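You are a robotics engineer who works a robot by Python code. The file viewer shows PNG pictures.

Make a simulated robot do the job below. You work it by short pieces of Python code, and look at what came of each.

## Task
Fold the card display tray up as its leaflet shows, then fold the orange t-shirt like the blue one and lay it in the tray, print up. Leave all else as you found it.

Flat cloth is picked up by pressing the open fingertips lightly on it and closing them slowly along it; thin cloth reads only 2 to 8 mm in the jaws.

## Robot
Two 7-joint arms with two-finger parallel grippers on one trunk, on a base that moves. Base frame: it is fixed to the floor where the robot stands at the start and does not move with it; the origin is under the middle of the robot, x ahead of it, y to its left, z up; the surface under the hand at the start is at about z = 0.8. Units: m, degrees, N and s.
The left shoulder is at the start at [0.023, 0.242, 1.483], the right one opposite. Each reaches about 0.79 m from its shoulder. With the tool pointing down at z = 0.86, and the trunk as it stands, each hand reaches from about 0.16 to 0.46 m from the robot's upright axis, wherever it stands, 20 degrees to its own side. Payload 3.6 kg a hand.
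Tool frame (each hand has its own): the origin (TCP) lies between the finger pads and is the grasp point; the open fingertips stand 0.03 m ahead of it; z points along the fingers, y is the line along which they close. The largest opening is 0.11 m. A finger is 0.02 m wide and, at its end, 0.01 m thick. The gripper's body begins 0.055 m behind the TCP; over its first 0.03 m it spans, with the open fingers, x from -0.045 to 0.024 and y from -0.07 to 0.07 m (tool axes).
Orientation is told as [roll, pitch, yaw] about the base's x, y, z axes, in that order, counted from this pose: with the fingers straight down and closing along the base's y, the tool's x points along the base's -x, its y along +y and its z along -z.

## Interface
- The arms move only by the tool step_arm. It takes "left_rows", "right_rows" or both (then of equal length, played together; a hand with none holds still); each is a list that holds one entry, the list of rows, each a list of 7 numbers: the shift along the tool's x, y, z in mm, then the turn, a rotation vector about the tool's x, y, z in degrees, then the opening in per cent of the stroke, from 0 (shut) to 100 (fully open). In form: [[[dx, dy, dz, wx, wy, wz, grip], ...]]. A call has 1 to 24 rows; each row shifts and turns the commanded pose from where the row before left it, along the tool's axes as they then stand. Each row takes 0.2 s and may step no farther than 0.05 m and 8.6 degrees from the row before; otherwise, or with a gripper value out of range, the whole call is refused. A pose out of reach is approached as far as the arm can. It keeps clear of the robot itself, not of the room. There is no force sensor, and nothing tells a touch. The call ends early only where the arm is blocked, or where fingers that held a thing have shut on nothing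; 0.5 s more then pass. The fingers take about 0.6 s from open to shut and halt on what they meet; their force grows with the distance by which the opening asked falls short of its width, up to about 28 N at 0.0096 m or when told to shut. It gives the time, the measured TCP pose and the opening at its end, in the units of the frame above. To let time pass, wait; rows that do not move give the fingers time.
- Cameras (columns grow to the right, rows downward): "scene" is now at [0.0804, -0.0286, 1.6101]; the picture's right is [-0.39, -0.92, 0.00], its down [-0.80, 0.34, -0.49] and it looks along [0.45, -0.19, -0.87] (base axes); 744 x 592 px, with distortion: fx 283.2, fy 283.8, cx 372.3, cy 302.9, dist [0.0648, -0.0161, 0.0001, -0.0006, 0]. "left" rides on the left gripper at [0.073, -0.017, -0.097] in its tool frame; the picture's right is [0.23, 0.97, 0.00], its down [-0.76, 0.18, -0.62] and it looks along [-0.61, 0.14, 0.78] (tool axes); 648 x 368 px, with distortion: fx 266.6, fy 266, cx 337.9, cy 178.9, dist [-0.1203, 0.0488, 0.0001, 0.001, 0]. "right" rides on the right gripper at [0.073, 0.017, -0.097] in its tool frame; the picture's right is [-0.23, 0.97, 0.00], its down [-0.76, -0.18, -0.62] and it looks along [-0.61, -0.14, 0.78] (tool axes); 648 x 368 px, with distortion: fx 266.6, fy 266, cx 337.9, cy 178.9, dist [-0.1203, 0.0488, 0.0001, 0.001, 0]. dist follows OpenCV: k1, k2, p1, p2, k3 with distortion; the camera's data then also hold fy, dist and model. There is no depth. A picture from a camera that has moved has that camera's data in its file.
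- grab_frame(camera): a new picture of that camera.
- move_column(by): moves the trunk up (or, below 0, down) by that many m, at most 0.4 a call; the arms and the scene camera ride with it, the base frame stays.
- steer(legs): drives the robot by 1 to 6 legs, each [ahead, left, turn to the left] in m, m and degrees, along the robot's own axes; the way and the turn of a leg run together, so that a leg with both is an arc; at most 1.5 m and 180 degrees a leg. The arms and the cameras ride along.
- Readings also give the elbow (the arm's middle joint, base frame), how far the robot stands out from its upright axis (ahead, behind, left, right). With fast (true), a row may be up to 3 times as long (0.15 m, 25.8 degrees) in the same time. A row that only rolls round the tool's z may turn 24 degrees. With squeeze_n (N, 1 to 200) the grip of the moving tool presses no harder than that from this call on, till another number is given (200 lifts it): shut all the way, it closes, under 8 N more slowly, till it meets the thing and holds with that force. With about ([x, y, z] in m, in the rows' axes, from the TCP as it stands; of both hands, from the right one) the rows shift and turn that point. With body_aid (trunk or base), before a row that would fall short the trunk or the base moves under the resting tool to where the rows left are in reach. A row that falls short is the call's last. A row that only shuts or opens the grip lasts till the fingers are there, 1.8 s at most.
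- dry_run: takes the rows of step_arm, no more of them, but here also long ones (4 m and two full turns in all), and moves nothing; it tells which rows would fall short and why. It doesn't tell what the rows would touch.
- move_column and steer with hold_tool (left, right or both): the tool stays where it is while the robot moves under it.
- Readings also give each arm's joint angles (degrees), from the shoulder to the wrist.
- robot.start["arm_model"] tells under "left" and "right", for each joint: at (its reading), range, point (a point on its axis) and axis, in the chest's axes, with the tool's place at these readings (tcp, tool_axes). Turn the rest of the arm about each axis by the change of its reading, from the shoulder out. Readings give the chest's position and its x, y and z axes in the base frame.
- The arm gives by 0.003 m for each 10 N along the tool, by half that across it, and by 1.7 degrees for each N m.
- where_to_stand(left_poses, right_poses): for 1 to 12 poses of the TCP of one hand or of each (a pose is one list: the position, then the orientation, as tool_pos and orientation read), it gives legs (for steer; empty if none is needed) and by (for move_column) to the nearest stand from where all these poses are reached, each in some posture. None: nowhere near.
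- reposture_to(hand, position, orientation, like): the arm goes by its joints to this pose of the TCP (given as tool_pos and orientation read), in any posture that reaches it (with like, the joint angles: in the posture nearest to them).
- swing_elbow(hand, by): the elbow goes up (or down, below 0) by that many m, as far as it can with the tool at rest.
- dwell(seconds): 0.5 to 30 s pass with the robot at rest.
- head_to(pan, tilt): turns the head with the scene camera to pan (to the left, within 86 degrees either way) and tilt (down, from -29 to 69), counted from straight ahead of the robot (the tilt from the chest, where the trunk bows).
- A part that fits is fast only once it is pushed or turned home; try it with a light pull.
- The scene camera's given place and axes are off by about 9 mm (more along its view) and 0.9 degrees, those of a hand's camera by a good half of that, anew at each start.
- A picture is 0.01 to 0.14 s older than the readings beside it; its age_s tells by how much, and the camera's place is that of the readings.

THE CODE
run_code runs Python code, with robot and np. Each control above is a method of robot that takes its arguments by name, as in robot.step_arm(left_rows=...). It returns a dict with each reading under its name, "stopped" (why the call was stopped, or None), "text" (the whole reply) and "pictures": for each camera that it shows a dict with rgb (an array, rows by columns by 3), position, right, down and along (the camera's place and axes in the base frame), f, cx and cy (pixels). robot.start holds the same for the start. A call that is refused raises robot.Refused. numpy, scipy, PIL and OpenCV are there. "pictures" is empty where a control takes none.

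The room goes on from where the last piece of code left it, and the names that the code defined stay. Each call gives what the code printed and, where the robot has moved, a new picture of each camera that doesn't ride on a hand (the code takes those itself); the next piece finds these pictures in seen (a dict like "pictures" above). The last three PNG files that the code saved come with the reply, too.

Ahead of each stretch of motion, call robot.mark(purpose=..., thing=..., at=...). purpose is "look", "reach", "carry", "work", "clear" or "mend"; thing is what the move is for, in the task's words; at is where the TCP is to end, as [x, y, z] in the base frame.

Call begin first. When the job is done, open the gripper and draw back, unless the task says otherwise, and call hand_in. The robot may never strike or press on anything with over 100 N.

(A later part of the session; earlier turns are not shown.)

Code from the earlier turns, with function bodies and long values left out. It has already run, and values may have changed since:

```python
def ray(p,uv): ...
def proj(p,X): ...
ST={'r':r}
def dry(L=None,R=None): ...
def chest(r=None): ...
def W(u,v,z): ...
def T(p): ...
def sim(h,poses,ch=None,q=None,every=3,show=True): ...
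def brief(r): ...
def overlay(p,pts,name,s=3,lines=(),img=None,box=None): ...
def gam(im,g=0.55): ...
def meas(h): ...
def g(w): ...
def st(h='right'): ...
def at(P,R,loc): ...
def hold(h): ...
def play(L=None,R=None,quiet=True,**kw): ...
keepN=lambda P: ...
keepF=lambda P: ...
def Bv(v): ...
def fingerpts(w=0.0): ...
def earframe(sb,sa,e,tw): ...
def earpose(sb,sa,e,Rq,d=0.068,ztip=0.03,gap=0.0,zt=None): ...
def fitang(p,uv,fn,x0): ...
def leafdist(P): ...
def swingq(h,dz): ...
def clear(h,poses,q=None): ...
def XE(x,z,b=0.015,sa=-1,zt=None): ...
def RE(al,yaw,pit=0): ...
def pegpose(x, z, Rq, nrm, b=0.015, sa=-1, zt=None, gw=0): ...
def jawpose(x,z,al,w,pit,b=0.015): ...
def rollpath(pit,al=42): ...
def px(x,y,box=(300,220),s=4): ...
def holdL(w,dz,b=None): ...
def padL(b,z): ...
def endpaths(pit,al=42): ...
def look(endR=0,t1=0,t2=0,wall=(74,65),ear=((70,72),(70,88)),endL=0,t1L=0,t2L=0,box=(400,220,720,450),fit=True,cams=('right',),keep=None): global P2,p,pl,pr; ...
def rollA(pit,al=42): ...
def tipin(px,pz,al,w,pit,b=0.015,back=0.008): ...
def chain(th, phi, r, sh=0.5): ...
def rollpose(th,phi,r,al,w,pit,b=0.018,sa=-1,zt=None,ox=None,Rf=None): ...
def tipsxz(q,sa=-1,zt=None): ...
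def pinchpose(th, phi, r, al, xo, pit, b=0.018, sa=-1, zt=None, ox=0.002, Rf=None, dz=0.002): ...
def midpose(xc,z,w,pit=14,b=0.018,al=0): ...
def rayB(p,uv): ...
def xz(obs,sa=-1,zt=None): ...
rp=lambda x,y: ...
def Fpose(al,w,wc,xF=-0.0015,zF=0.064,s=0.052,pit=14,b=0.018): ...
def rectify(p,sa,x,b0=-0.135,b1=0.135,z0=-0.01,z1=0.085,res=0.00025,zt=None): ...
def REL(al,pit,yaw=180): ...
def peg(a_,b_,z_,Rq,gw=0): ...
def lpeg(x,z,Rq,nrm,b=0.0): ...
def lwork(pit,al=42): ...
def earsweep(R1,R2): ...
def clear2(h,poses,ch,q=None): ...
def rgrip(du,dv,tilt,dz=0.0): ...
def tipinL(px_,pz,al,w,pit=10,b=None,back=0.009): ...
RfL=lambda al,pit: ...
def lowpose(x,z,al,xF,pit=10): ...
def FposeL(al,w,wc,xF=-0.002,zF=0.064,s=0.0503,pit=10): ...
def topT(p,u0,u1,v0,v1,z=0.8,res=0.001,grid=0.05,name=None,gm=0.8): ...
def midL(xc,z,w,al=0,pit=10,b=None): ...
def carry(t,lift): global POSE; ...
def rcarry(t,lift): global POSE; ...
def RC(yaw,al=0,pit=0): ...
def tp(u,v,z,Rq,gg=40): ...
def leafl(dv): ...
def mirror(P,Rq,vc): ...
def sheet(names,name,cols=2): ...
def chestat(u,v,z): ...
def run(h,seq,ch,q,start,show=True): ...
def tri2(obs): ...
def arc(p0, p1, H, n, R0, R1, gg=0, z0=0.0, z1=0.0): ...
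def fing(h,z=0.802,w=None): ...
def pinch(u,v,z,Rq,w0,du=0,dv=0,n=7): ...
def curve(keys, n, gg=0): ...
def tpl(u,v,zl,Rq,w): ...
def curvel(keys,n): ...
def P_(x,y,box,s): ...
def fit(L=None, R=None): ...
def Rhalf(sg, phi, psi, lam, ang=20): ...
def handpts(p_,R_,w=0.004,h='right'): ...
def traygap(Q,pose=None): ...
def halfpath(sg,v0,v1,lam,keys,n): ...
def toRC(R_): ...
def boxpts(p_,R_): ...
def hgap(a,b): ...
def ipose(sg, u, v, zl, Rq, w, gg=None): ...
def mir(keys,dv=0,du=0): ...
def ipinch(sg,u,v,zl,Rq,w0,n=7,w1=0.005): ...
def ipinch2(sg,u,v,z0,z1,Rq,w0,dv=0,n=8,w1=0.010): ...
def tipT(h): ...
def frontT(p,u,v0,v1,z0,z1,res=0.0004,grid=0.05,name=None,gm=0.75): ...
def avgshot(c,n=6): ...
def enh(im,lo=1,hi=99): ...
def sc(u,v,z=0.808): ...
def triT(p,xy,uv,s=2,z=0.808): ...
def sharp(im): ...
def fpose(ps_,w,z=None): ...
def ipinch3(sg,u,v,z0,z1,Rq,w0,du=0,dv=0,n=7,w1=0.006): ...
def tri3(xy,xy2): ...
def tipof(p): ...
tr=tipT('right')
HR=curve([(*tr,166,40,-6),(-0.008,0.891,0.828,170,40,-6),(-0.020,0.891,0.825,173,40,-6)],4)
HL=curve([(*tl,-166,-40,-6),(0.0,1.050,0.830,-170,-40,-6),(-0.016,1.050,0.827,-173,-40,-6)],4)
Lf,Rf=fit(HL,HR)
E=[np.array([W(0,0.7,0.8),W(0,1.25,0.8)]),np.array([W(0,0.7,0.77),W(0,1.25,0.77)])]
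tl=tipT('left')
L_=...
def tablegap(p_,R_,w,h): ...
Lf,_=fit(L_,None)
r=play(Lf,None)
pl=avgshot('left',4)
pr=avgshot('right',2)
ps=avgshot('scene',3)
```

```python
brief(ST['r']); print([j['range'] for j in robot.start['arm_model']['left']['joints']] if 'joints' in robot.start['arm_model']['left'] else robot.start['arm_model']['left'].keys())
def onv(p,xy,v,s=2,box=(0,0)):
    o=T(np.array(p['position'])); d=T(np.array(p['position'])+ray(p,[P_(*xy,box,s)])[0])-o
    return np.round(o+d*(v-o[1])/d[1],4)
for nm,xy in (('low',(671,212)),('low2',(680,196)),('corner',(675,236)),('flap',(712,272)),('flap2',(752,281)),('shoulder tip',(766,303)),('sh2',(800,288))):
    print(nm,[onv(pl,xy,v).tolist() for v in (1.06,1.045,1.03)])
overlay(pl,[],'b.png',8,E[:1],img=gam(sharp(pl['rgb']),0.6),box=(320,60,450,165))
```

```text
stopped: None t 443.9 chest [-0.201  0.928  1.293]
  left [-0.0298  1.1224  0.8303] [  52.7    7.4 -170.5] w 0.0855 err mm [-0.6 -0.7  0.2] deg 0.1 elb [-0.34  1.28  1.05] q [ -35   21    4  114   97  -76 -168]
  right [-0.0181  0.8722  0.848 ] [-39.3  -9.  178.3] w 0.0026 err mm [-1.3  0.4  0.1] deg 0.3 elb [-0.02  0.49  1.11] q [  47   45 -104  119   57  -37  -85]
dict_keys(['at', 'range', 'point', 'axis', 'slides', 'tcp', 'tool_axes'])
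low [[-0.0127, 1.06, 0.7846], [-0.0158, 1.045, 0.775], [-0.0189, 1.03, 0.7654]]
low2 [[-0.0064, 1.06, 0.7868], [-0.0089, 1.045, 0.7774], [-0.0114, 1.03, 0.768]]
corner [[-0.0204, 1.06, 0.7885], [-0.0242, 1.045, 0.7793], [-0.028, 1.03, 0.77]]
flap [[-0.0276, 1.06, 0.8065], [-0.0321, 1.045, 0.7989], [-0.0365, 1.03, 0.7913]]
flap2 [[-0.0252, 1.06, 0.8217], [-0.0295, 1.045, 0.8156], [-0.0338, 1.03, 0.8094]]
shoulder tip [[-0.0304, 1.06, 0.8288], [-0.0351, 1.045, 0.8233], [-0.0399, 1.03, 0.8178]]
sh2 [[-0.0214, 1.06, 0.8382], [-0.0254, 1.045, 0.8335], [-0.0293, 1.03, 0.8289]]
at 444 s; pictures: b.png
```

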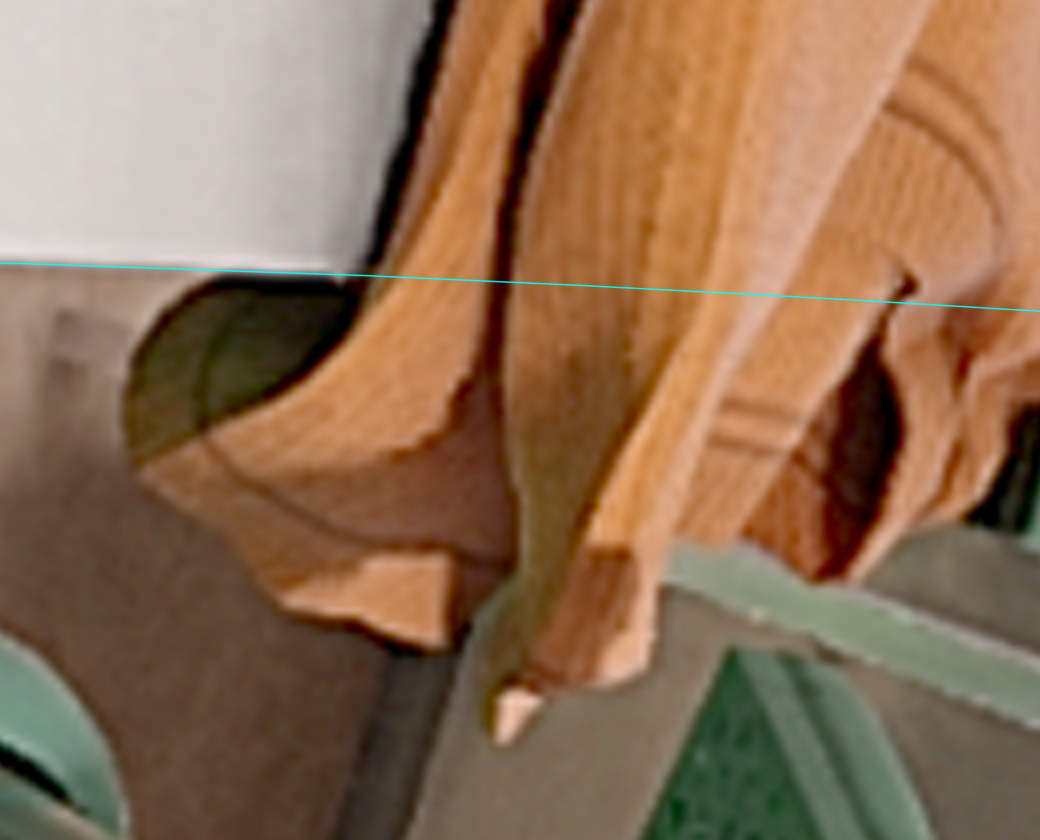

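```python
print(robot.start['arm_model']['left']['range'])
def lowf(sg,u,v,z,Rq,w,gg=None):
    # (u,v,z): pad end of the lower (outer) finger
    s=-1 if Rq[2,1]>0 else 1
    return (at(W(u,v,z),Rq,[0,s*w/2,0.03]),Rq,g(w) if gg is None else gg)
def lcurve(sg,keys,n):
    from scipy.interpolate import PchipInterpolator
    K=np.array(keys,float); f=PchipInterpolator(np.linspace(0,1,len(K)),K)
    return [lowf(sg,*x[:3],RC(*x[3:6]),x[6]) for x in f(np.linspace(0,1,n+1)[1:])]
o=(-180,-52,12)
L_=lcurve(1,[(-0.023,1.126,0.7785,*o,0.085),(-0.019,1.085,0.766,*o,0.10),(-0.0175,1.046,0.764,*o,0.105)],6)
L2=lcurve(1,[(-0.0175,1.046,0.764,*o,0.105),(-0.023,1.042,0.782,*o,0.087),(-0.025,1.039,0.796,*o,0.066),(-0.020,1.037,0.803,*o,0.052)],7)
for x in L_+L2: 
    w=x[2]*0.0011; print(tablegap(x[0],x[1],w,'left'),np.round(T(x[0]+x[1]@[0,w/2,0.03]),3),np.round(T(x[0]+x[1]@[0,-w/2,0.03]),3),round(hgap(x,hold('right')[0]),3))
r=dry(L_+L2,None); assert 'every row' in r['text']
assert min(tablegap(x[0],x[1],x[2]*0.0011,'left') for x in L_+L2)>0.003
r=play(L_,None); st('left'); pl0=avgshot('left',2)
overlay(pl0,[],'a.png',4,E[:1],img=gam(sharp(pl0['rgb']),0.6),box=(200,40,470,220))
```

```text
[[-66.0, 170.0], [-23.0, 147.0], [-147.0, 147.0], [2.0, 144.0], [-164.0, 164.0], [-164.0, 164.0], [-172.0, 172.0]]
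0.0076 [-0.021  1.056  0.845] [-0.021  1.112  0.773] 0.213
0.0062 [-0.02   1.039  0.844] [-0.02   1.098  0.768] 0.198
0.0052 [-0.019  1.023  0.845] [-0.019  1.085  0.766] 0.184
0.0045 [-0.018  1.009  0.846] [-0.018  1.072  0.765] 0.17
0.004 [-0.018  0.995  0.846] [-0.018  1.059  0.764] 0.157
0.0037 [-0.017  0.981  0.847] [-0.017  1.046  0.764] 0.144
0.0066 [-0.02   0.984  0.849] [-0.02   1.044  0.772] 0.144
0.0087 [-0.023  0.987  0.85 ] [-0.023  1.043  0.78 ] 0.144
0.01 [-0.024  0.991  0.85 ] [-0.024  1.041  0.787] 0.145
0.011 [-0.025  0.996  0.849] [-0.025  1.04   0.793] 0.147
0.0111 [-0.025  0.999  0.847] [-0.025  1.039  0.797] 0.148
0.0094 [-0.023  1.003  0.846] [-0.023  1.038  0.801] 0.149
0.0062 [-0.02   1.005  0.844] [-0.02   1.037  0.803] 0.149
every row is in reach
w 0.1045 err [-0.6 -1.   0.8] tip [np.float64(0.8462), np.float64(0.7576)] rot [-0.2 -0.1 -0.1] t 445.5
at 446 s; pictures: scene, a.png
```

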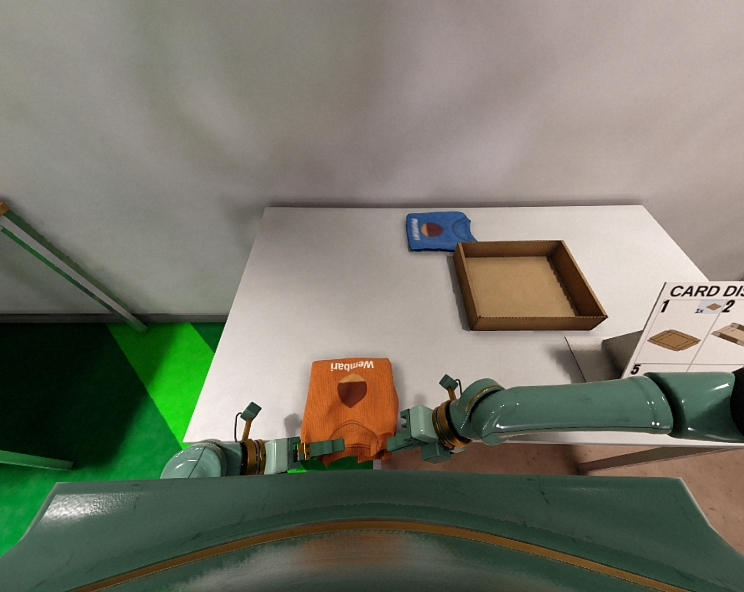

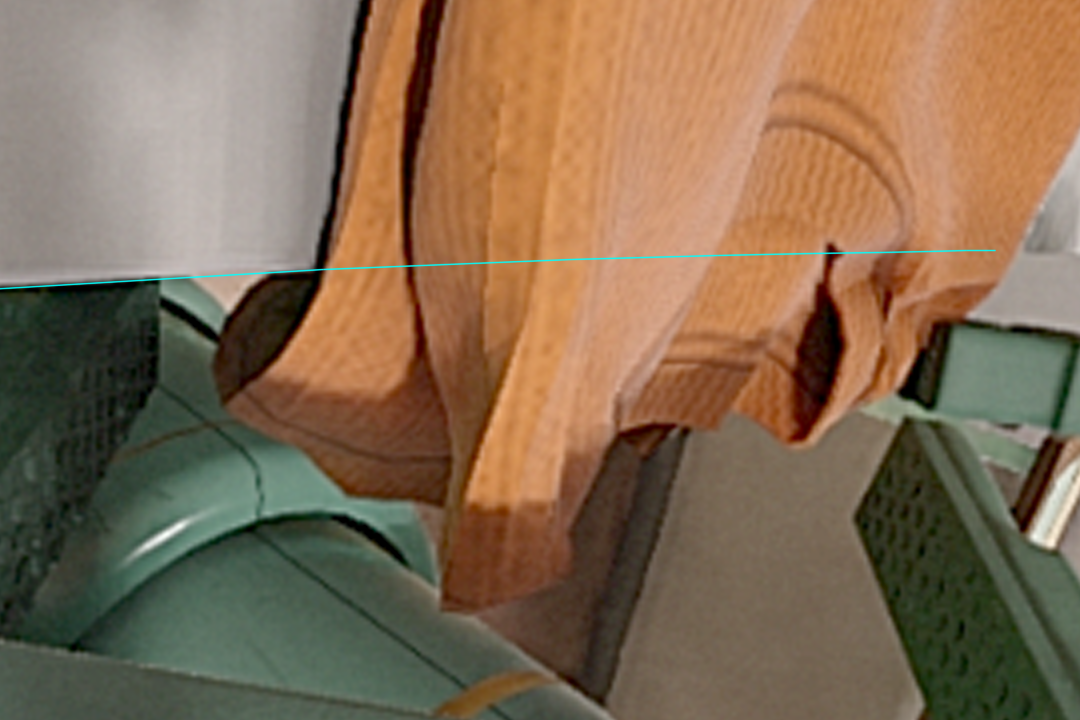

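```python
def t2(a,b):
    X=tri2([(pl,P_(*a,(320,60),8)),(pl0,P_(*b,(200,40),4))]); return np.round(T(X),4),np.round(proj(pl,X)[0]-P_(*a,(320,60),8),1)
print('hem corner',t2((135,470),(222,405)))
print('stitch at corner',t2((205,430),(243,392)))
print('flap hem',t2((280,605),(345,493)))
print('shoulder corner',t2((520,685),(442,608)))
print('shoulder corner2',t2((650,670),(572,570)))
print('collar tip R',t2((830,580),(795,442)))
```

```text
hem corner (array([-0.026 ,  1.0404,  0.7757]), array([-0. , -0.1]))
stitch at corner (array([-0.0186,  1.0476,  0.7871]), array([0.2, 0.6]))
flap hem (array([-0.0372,  1.0268,  0.7882]), array([-0.1, -0.4]))
shoulder corner (array([-0.0281,  1.0533,  0.8264]), array([0.1, 0.2]))
shoulder corner2 (array([-0.0273,  1.0345,  0.8308]), array([-0.2, -0.3]))
collar tip R (array([-0.034 ,  0.9276,  0.8185]), array([-0.1, -0.1]))
at 446 s; pictures: none, as the robot has not moved
```

```python
L_=lcurve(1,[(-0.0175,1.046,0.764,*o,0.105),(-0.0175,1.038,0.755,*o,0.11),(-0.0175,1.022,0.754,*o,0.11)],3)
L2=lcurve(1,[(-0.0175,1.022,0.754,*o,0.11),(-0.026,1.022,0.775,*o,0.088),(-0.028,1.025,0.792,*o,0.068),(-0.021,1.029,0.803,*o,0.052)],8)
print([tablegap(x[0],x[1],x[2]*0.0011,'left') for x in L_+L2], min(hgap(x,hold('right')[0]) for x in L_+L2))
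L_=[(x[0],x[1],min(100,x[2])) for x in L_+L2]
r=dry(L_,None); assert 'every row' in r['text']
r=play(L_,None); st('left'); pl=avgshot('left',3); pr=avgshot('right',2); ps=avgshot('scene',3)
overlay(pl,[],'a.png',4,E[:1],img=gam(sharp(pl['rgb']),0.6),box=(200,40,470,220)); overlay(pr,[],'c.png',2,img=gam(pr['rgb'],0.7)); topT(ps,-0.07,0.06,0.85,1.1,0.81,0.0002,0.05,'b.png',gm=0.55)
```

```text
[0.0037, 0.0037, 0.0037, 0.0078, 0.011, 0.0126, 0.0136, 0.0142, 0.0137, 0.0111, 0.0072] 0.12233654009491754
every row is in reach
w 0.0523 err [-0.7 -0.7  0.5] tip [np.float64(0.8434), np.float64(0.7961)] rot [ 0.   0.1 -0.1] t 448.0
at 448 s; pictures: scene, a.png, c.png, b.png
```

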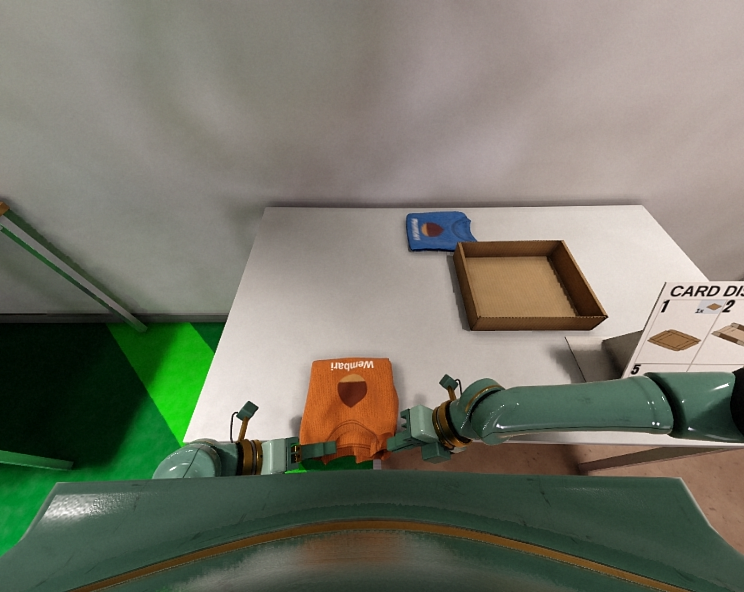

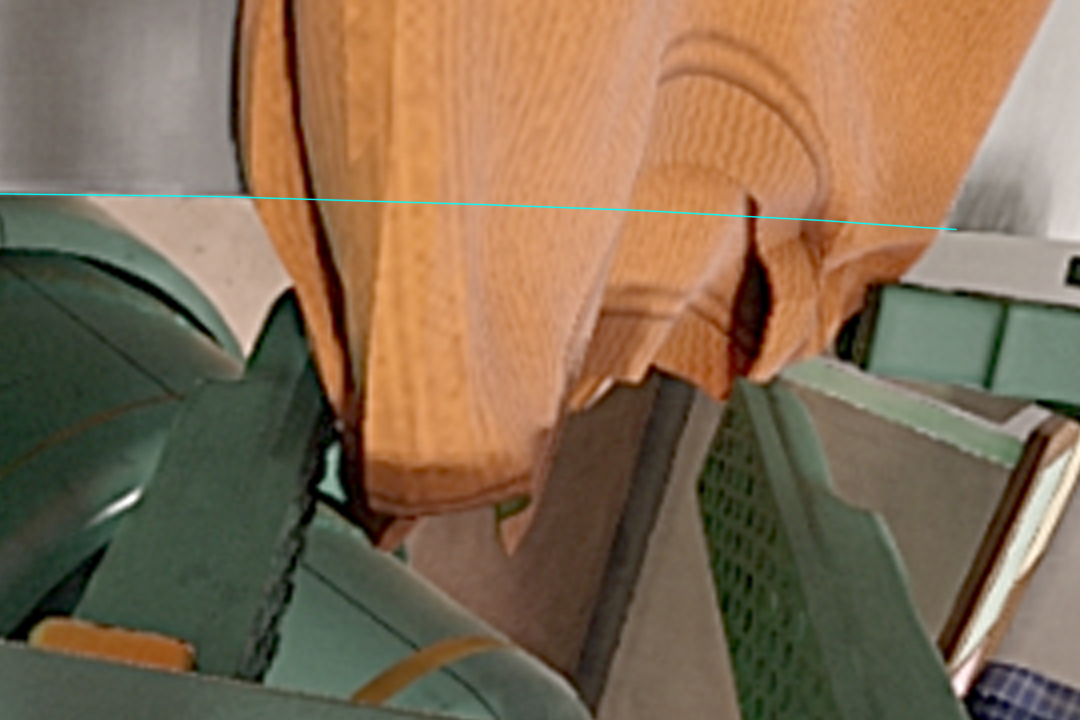

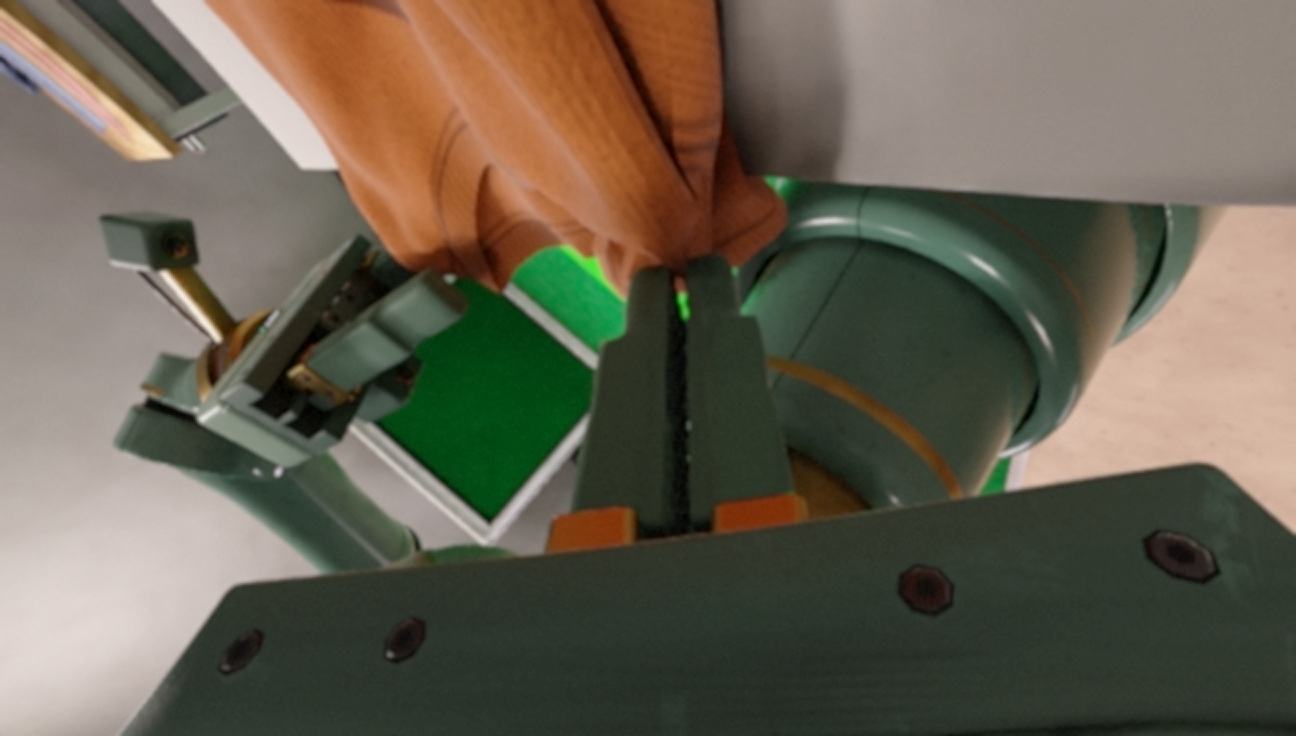

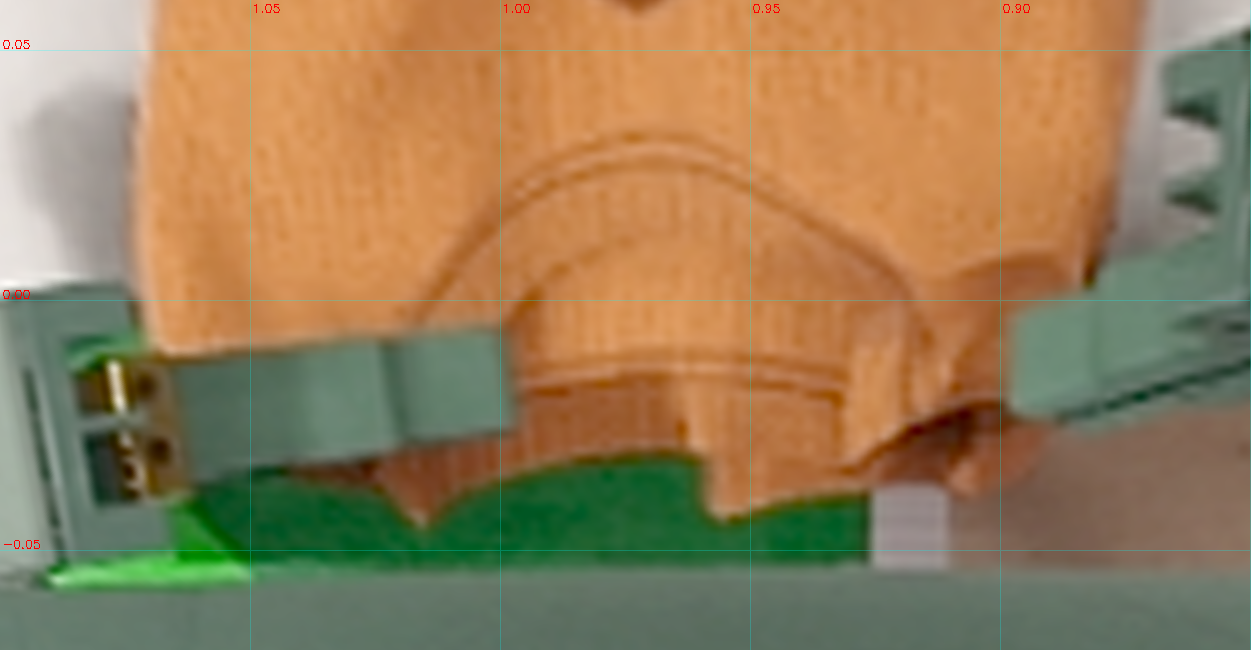

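```python
def padl(h,depth=(0,0.01,0.02,0.03)):
    p_,R_,w_=meas(h); out=[]
    for s in(1,-1):
        for d in depth: out.append(np.array([[.01,s*w_/2,.03-d],[-.01,s*w_/2,.03-d]])@R_.T+p_)
        for x in(.01,-.01): out.append(np.array([[x,s*w_/2,.03],[x,s*w_/2,.03-depth[-1]]])@R_.T+p_)
    return out
overlay(pl,[],'a.png',6,padl('left'),img=gam(sharp(pl['rgb']),0.55),box=(230,80,420,210))
```

```text
at 448 s; pictures: a.png
```

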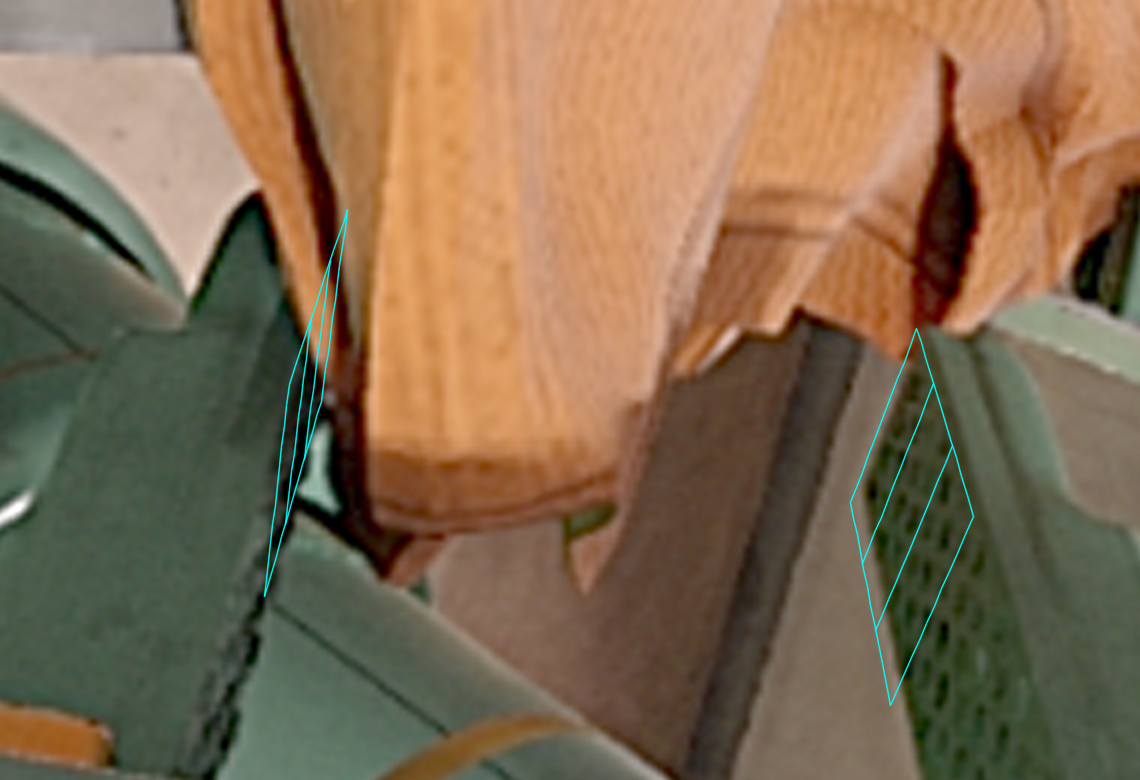

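```python
Ro_=RC(*o)
L_=[lowf(1,-0.021+0.002*i/7,1.029,0.803+0.005*i/7,Ro_,max(w,0.008),g(w)) for i,w in enumerate((0.044,0.035,0.026,0.018,0.011,0.005,0,0))]
print([tablegap(x[0],x[1],max(0.008,x[2]*0.0011),'left') for x in L_])
r=play(L_,None); st('left'); pl=avgshot('left',3); pr=avgshot('right',2); ps=avgshot('scene',3)
overlay(pl,[],'a.png',4,img=gam(sharp(pl['rgb']),0.6),box=(200,20,470,220)); overlay(pr,[],'c.png',2,img=gam(pr['rgb'],0.7)); topT(ps,-0.08,0.3,0.75,1.2,0.81,0.0005,0.05,'b.png')
```

```text
[0.0072, 0.0069, 0.0066, 0.0064, 0.0061, 0.0058, 0.0055, 0.0052]
w 0.0075 err [-0.8 -0.5  0.7] tip [np.float64(0.8136), np.float64(0.8016)] rot [-0.1  0.  -0.2] t 455.1
at 455 s; pictures: scene, a.png, c.png, b.png
```

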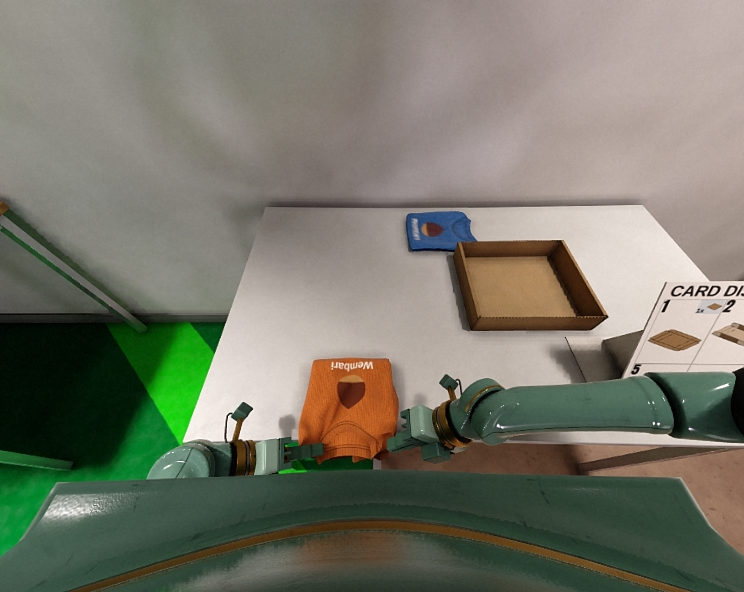

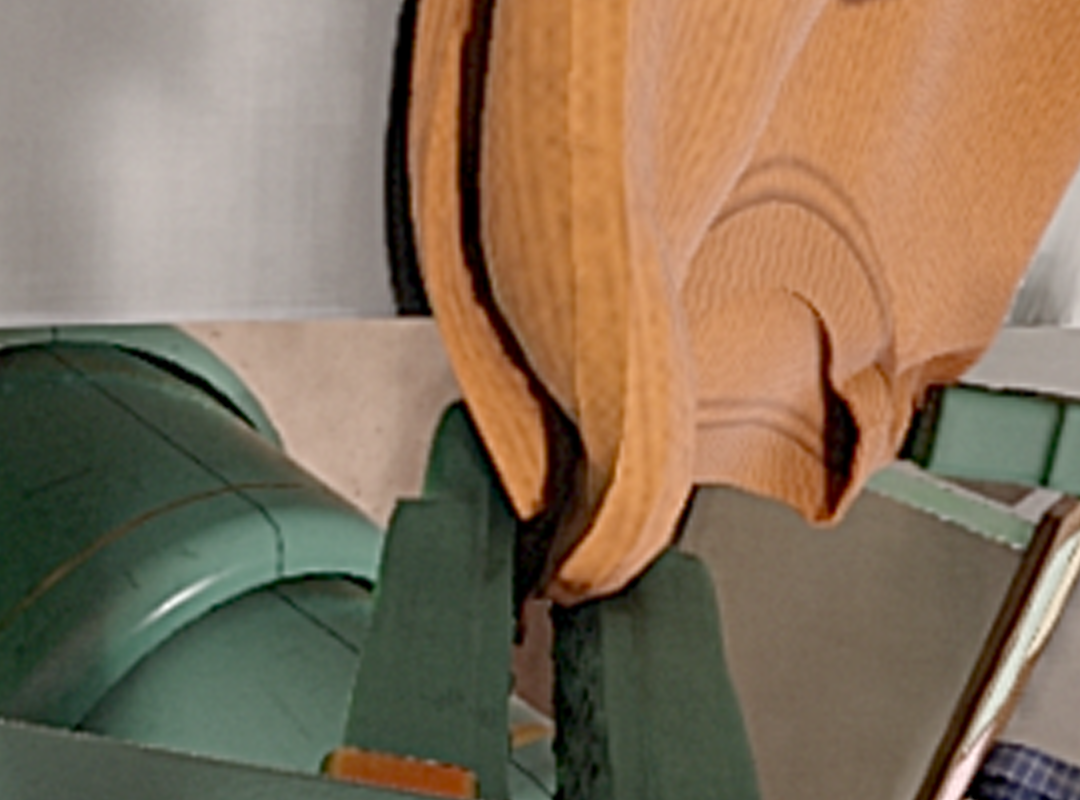

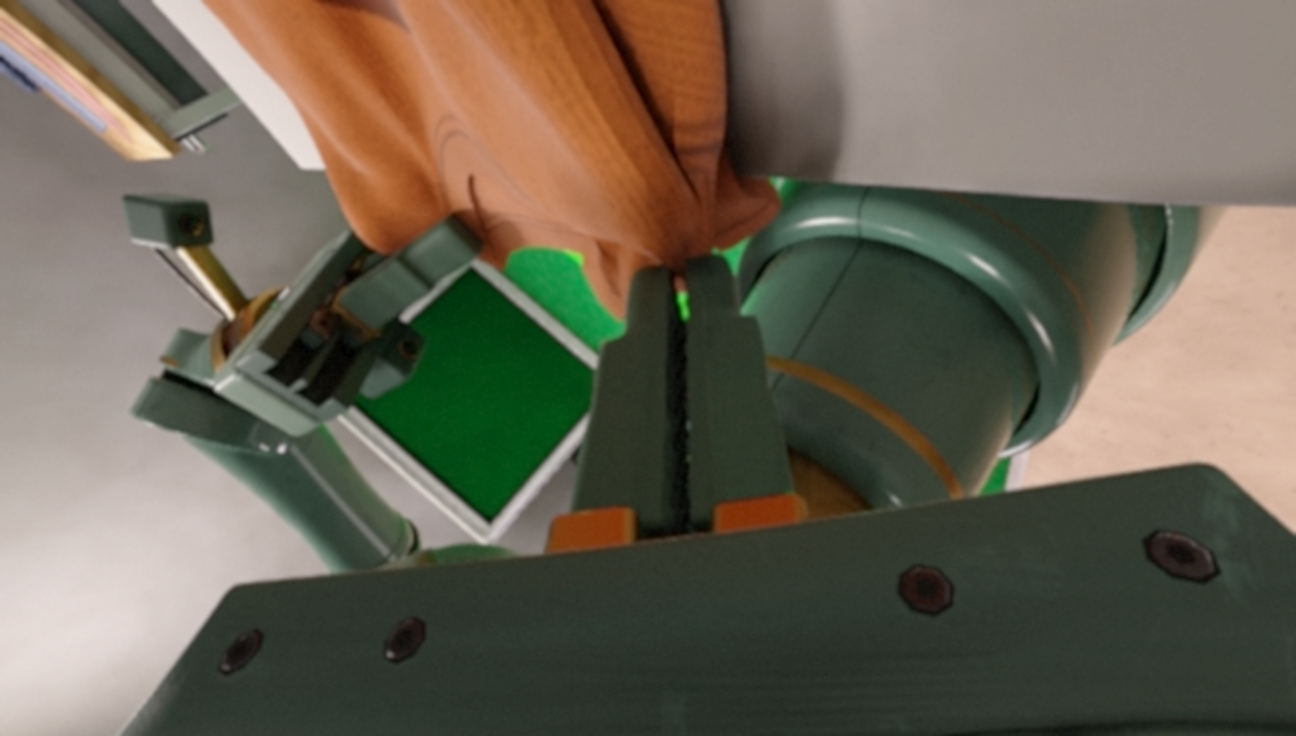

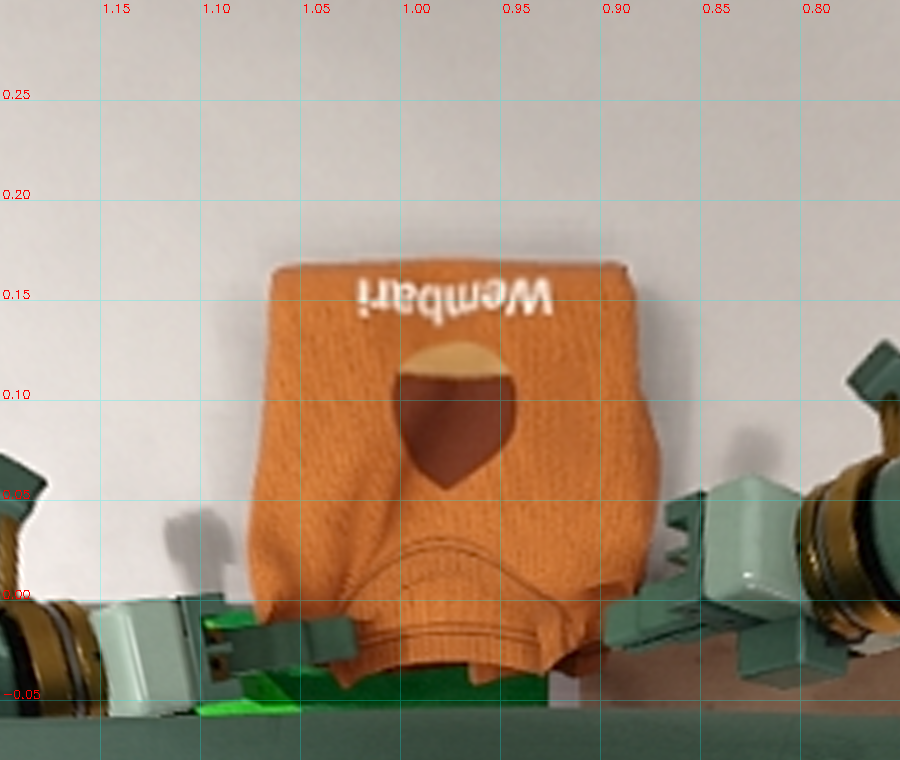

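```python
tr=tipT('right'); RW2=RC(180,0,32)
R_=curve([(*tr,173,40,-6,0),(-0.021,0.889,0.822,173,40,-6,0.012),(-0.022,0.884,0.824,174,41,-4,0.022),(-0.018,0.858,0.846,176,37,0,0.028)],6)+curve([(-0.018,0.858,0.846,176,37,0,0.028),(0.075,0.785,0.895,179,22,12,0.03),(0.21,0.705,0.905,180,7,26,0.03),(0.287,0.670,0.888,180,0,32,0.03)],10)
_,Rf=fit(None,R_); print(len(Rf),min(traygap(handpts(a[0],a[1])) for a in Rf),[tablegap(x[0],x[1],x[2]*0.0011,'right') for x in Rf[:7]])
q=clear2('right',Rf,chest())
slide=[tp(0.287,0.670,0.838,RW2,0)]+curve([(0.287,0.670,0.8395,180,0,32),(0.262,0.875,0.8395,180,0,32),(0.224,1.08,0.8395,180,0,32)],14)
clear2('right',slide,chest(),q); sim('right',slide,q=q,every=4); print(min(hgap(x,hold('left')[0]) for x in slide))
r=dry(None,Rf); assert 'every row' in r['text']
```

```text
16 0.08299063921351671 [0.0145, 0.013, 0.0128, 0.0131, 0.0176, 0.0307, 0.0512]
  leaflet dist 0.177 at elb [0.01 0.46 1.18] ikerr 0.0000 last q [ 65.  52. -93. 105.  50. -66. -89.]
  leaflet dist 0.168 at elb [0.01 0.47 1.16] ikerr 0.0000 last q [ 53. -18. -92.  57.  44. -89. -66.]
0 [0.271 0.67  0.863] q [ 60  48 -94  97  43 -60 -89] err 0.0000 elb [0.01 0.47 1.16] wr [0.17 0.67 1.02]
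4 [0.258 0.787 0.865] q [ 58  33 -93  97  44 -77 -76] err 0.0000 elb [0.04 0.54 1.13] wr [0.16 0.79 1.03]
8 [0.242 0.904 0.865] q [ 56  15 -92  89  46 -88 -68] err 0.0000 elb [0.06 0.64 1.1 ] wr [0.14 0.9  1.03]
12 [0.22  1.021 0.865] q [ 54  -6 -92  71  46 -92 -65] err 0.0000 elb [0.05 0.75 1.09] wr [0.12 1.02 1.03]
14 [0.208 1.08  0.865] q [ 53 -18 -92  57  44 -89 -66] err 0.0000 elb [0.04 0.81 1.1 ] wr [0.11 1.08 1.03]
0.10430257917063362
every row is in reach
at 455 s; pictures: scene
```

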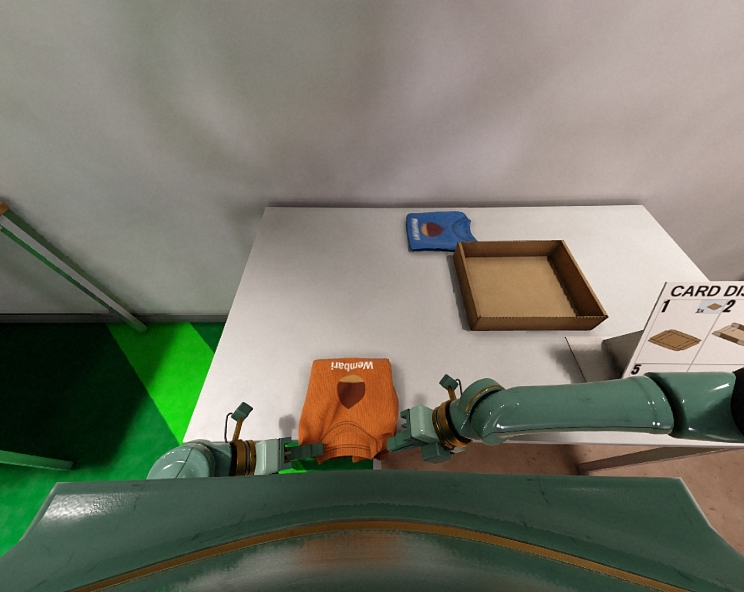

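```python
robot.mark(purpose="reach",thing="card display tray",at=[float(x) for x in tp(0.287,0.670,0.838,RW2)[0]])
r=play(None,Rf); st('right'); st('left')
pl=avgshot('left',2); pr=avgshot('right',2); ps=avgshot('scene',3)
wl=[np.array([W(0.251,0.670,0.866),W(0.511,0.670,0.866)]),np.array([W(0.251,0.380,0.866),W(0.251,0.670,0.866)])]
overlay(pr,[],'c.png',2,wl+fing('right',0.866),img=gam(pr['rgb'],0.7)); topT(ps,-0.08,0.3,0.75,1.2,0.81,0.0005,0.05,'b.png'); overlay(pl,[],'a.png',4,img=gam(sharp(pl['rgb']),0.6),box=(200,20,470,220))
```

```text
w 0.0286 err [-1.7  0.1  0.1] tip [np.float64(0.8827), np.float64(0.8828)] rot [ 0.2  0.1 -0.3] t 458.8
w 0.0075 err [-0.8 -0.6  0.7] tip [np.float64(0.8136), np.float64(0.8016)] rot [-0.1  0.  -0.1] t 458.8
at 459 s; pictures: scene, c.png, b.png, a.png
```

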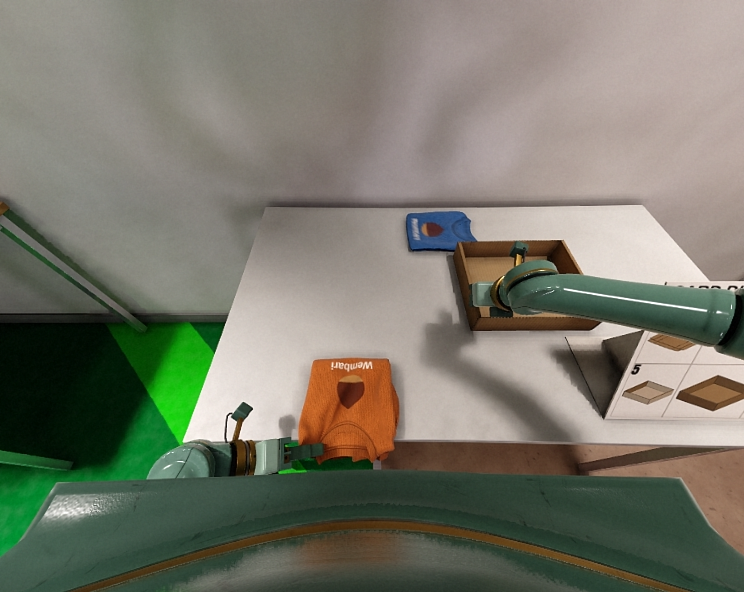

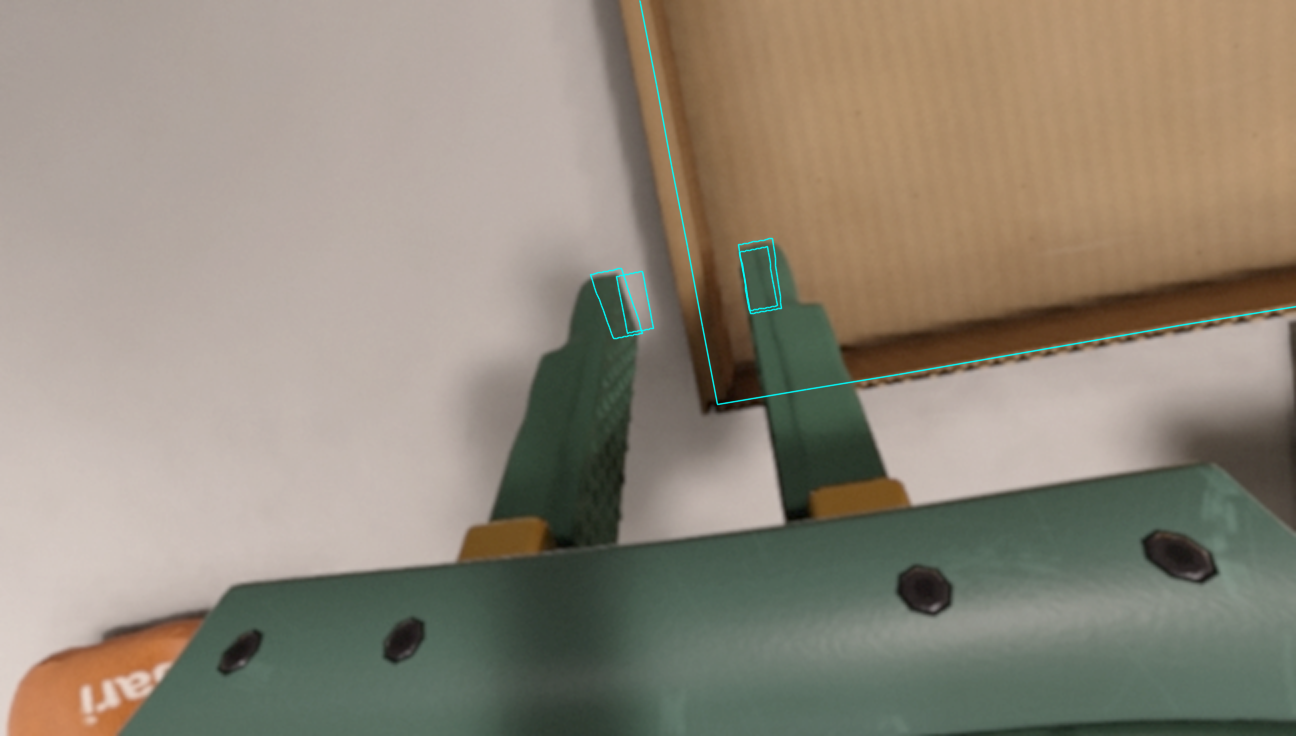

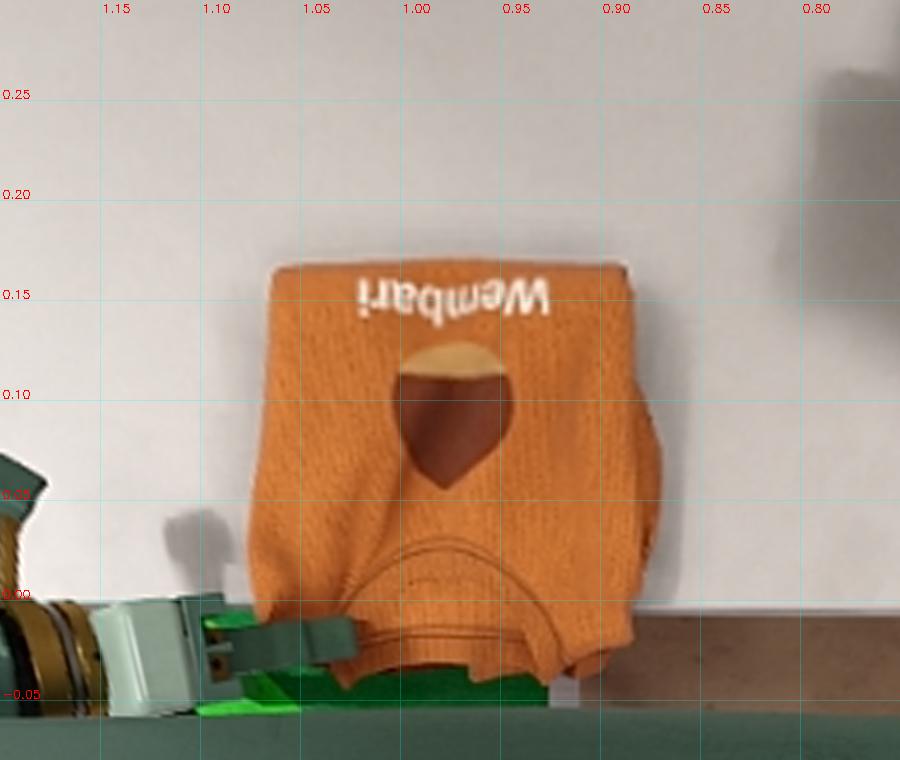

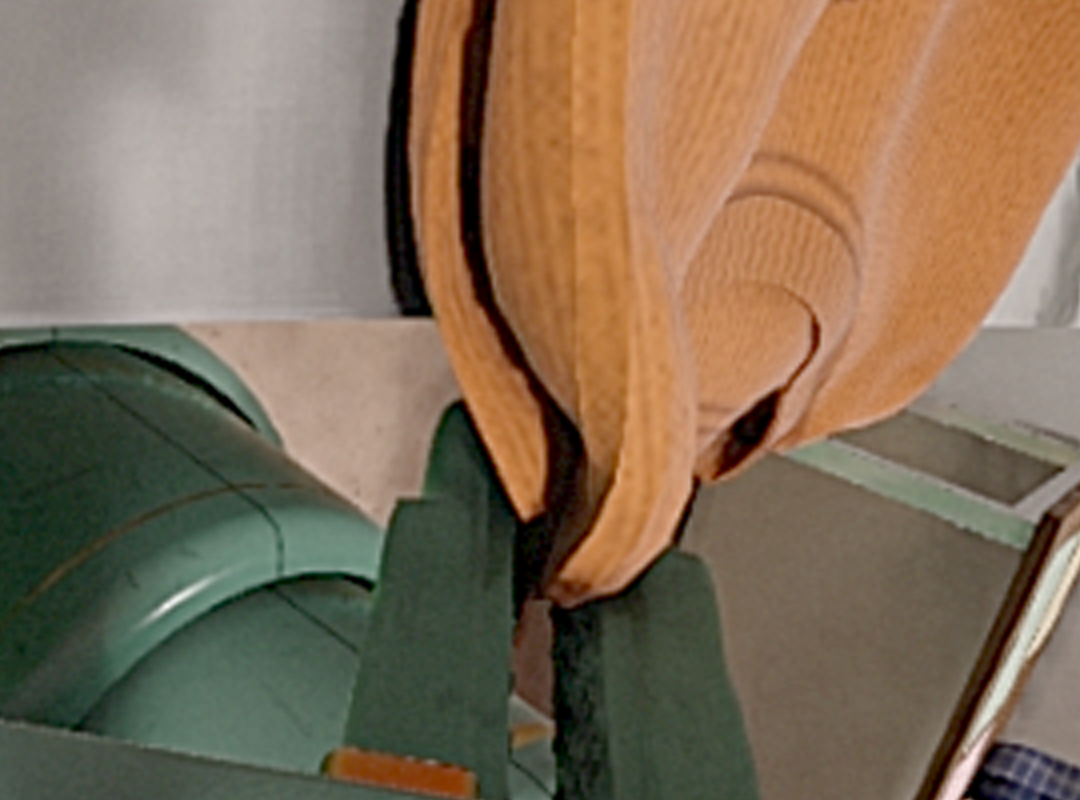

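```python
R_=[tp(0.288,0.6712,z_,RW2,g(0.03)) for z_ in (0.868,0.85,0.838)]+[tp(0.288,0.6712,0.838,RW2,0)]
r=play(None,R_,squeeze_n=14); st('right')
assert 0.007<r['right_width']<0.012
slide=curve([(0.288,0.6712,0.8395,180,0,32),(0.285,0.72,0.8395,180,0,32),(0.265,0.87,0.8395,180,0,32),(0.234,1.02,0.8395,180,0,32),(0.227,1.072,0.8395,180,0,32)],16)+[tp(0.227,1.072,0.838,RW2,0)]
r=dry(None,slide); assert 'every row' in r['text']
robot.mark(purpose="carry",thing="card display tray",at=[float(x) for x in slide[-1][0]])
r=play(None,slide); st('right'); st('left')
pr=avgshot('right',2); ps=avgshot('scene',3)
overlay(pr,[],'c.png',2,img=gam(pr['rgb'],0.7)); topT(ps,-0.08,0.6,0.65,1.25,0.866,0.0007,0.05,'b.png')
```

```text
w 0.0094 err [-1.7 -0.3  0.5] tip [np.float64(0.8331), np.float64(0.8332)] rot [ 0.1  0.1 -0.2] t 460.8
every row is in reach
w 0.0092 err [-1.6 -0.2  2.3] tip [np.float64(0.835), np.float64(0.835)] rot [-0.1 -0.2  0. ] t 464.5
w 0.0075 err [-1.  -0.7  0.8] tip [np.float64(0.8137), np.float64(0.8017)] rot [-0.1  0.  -0.2] t 464.5
at 465 s; pictures: scene, c.png, b.png
```

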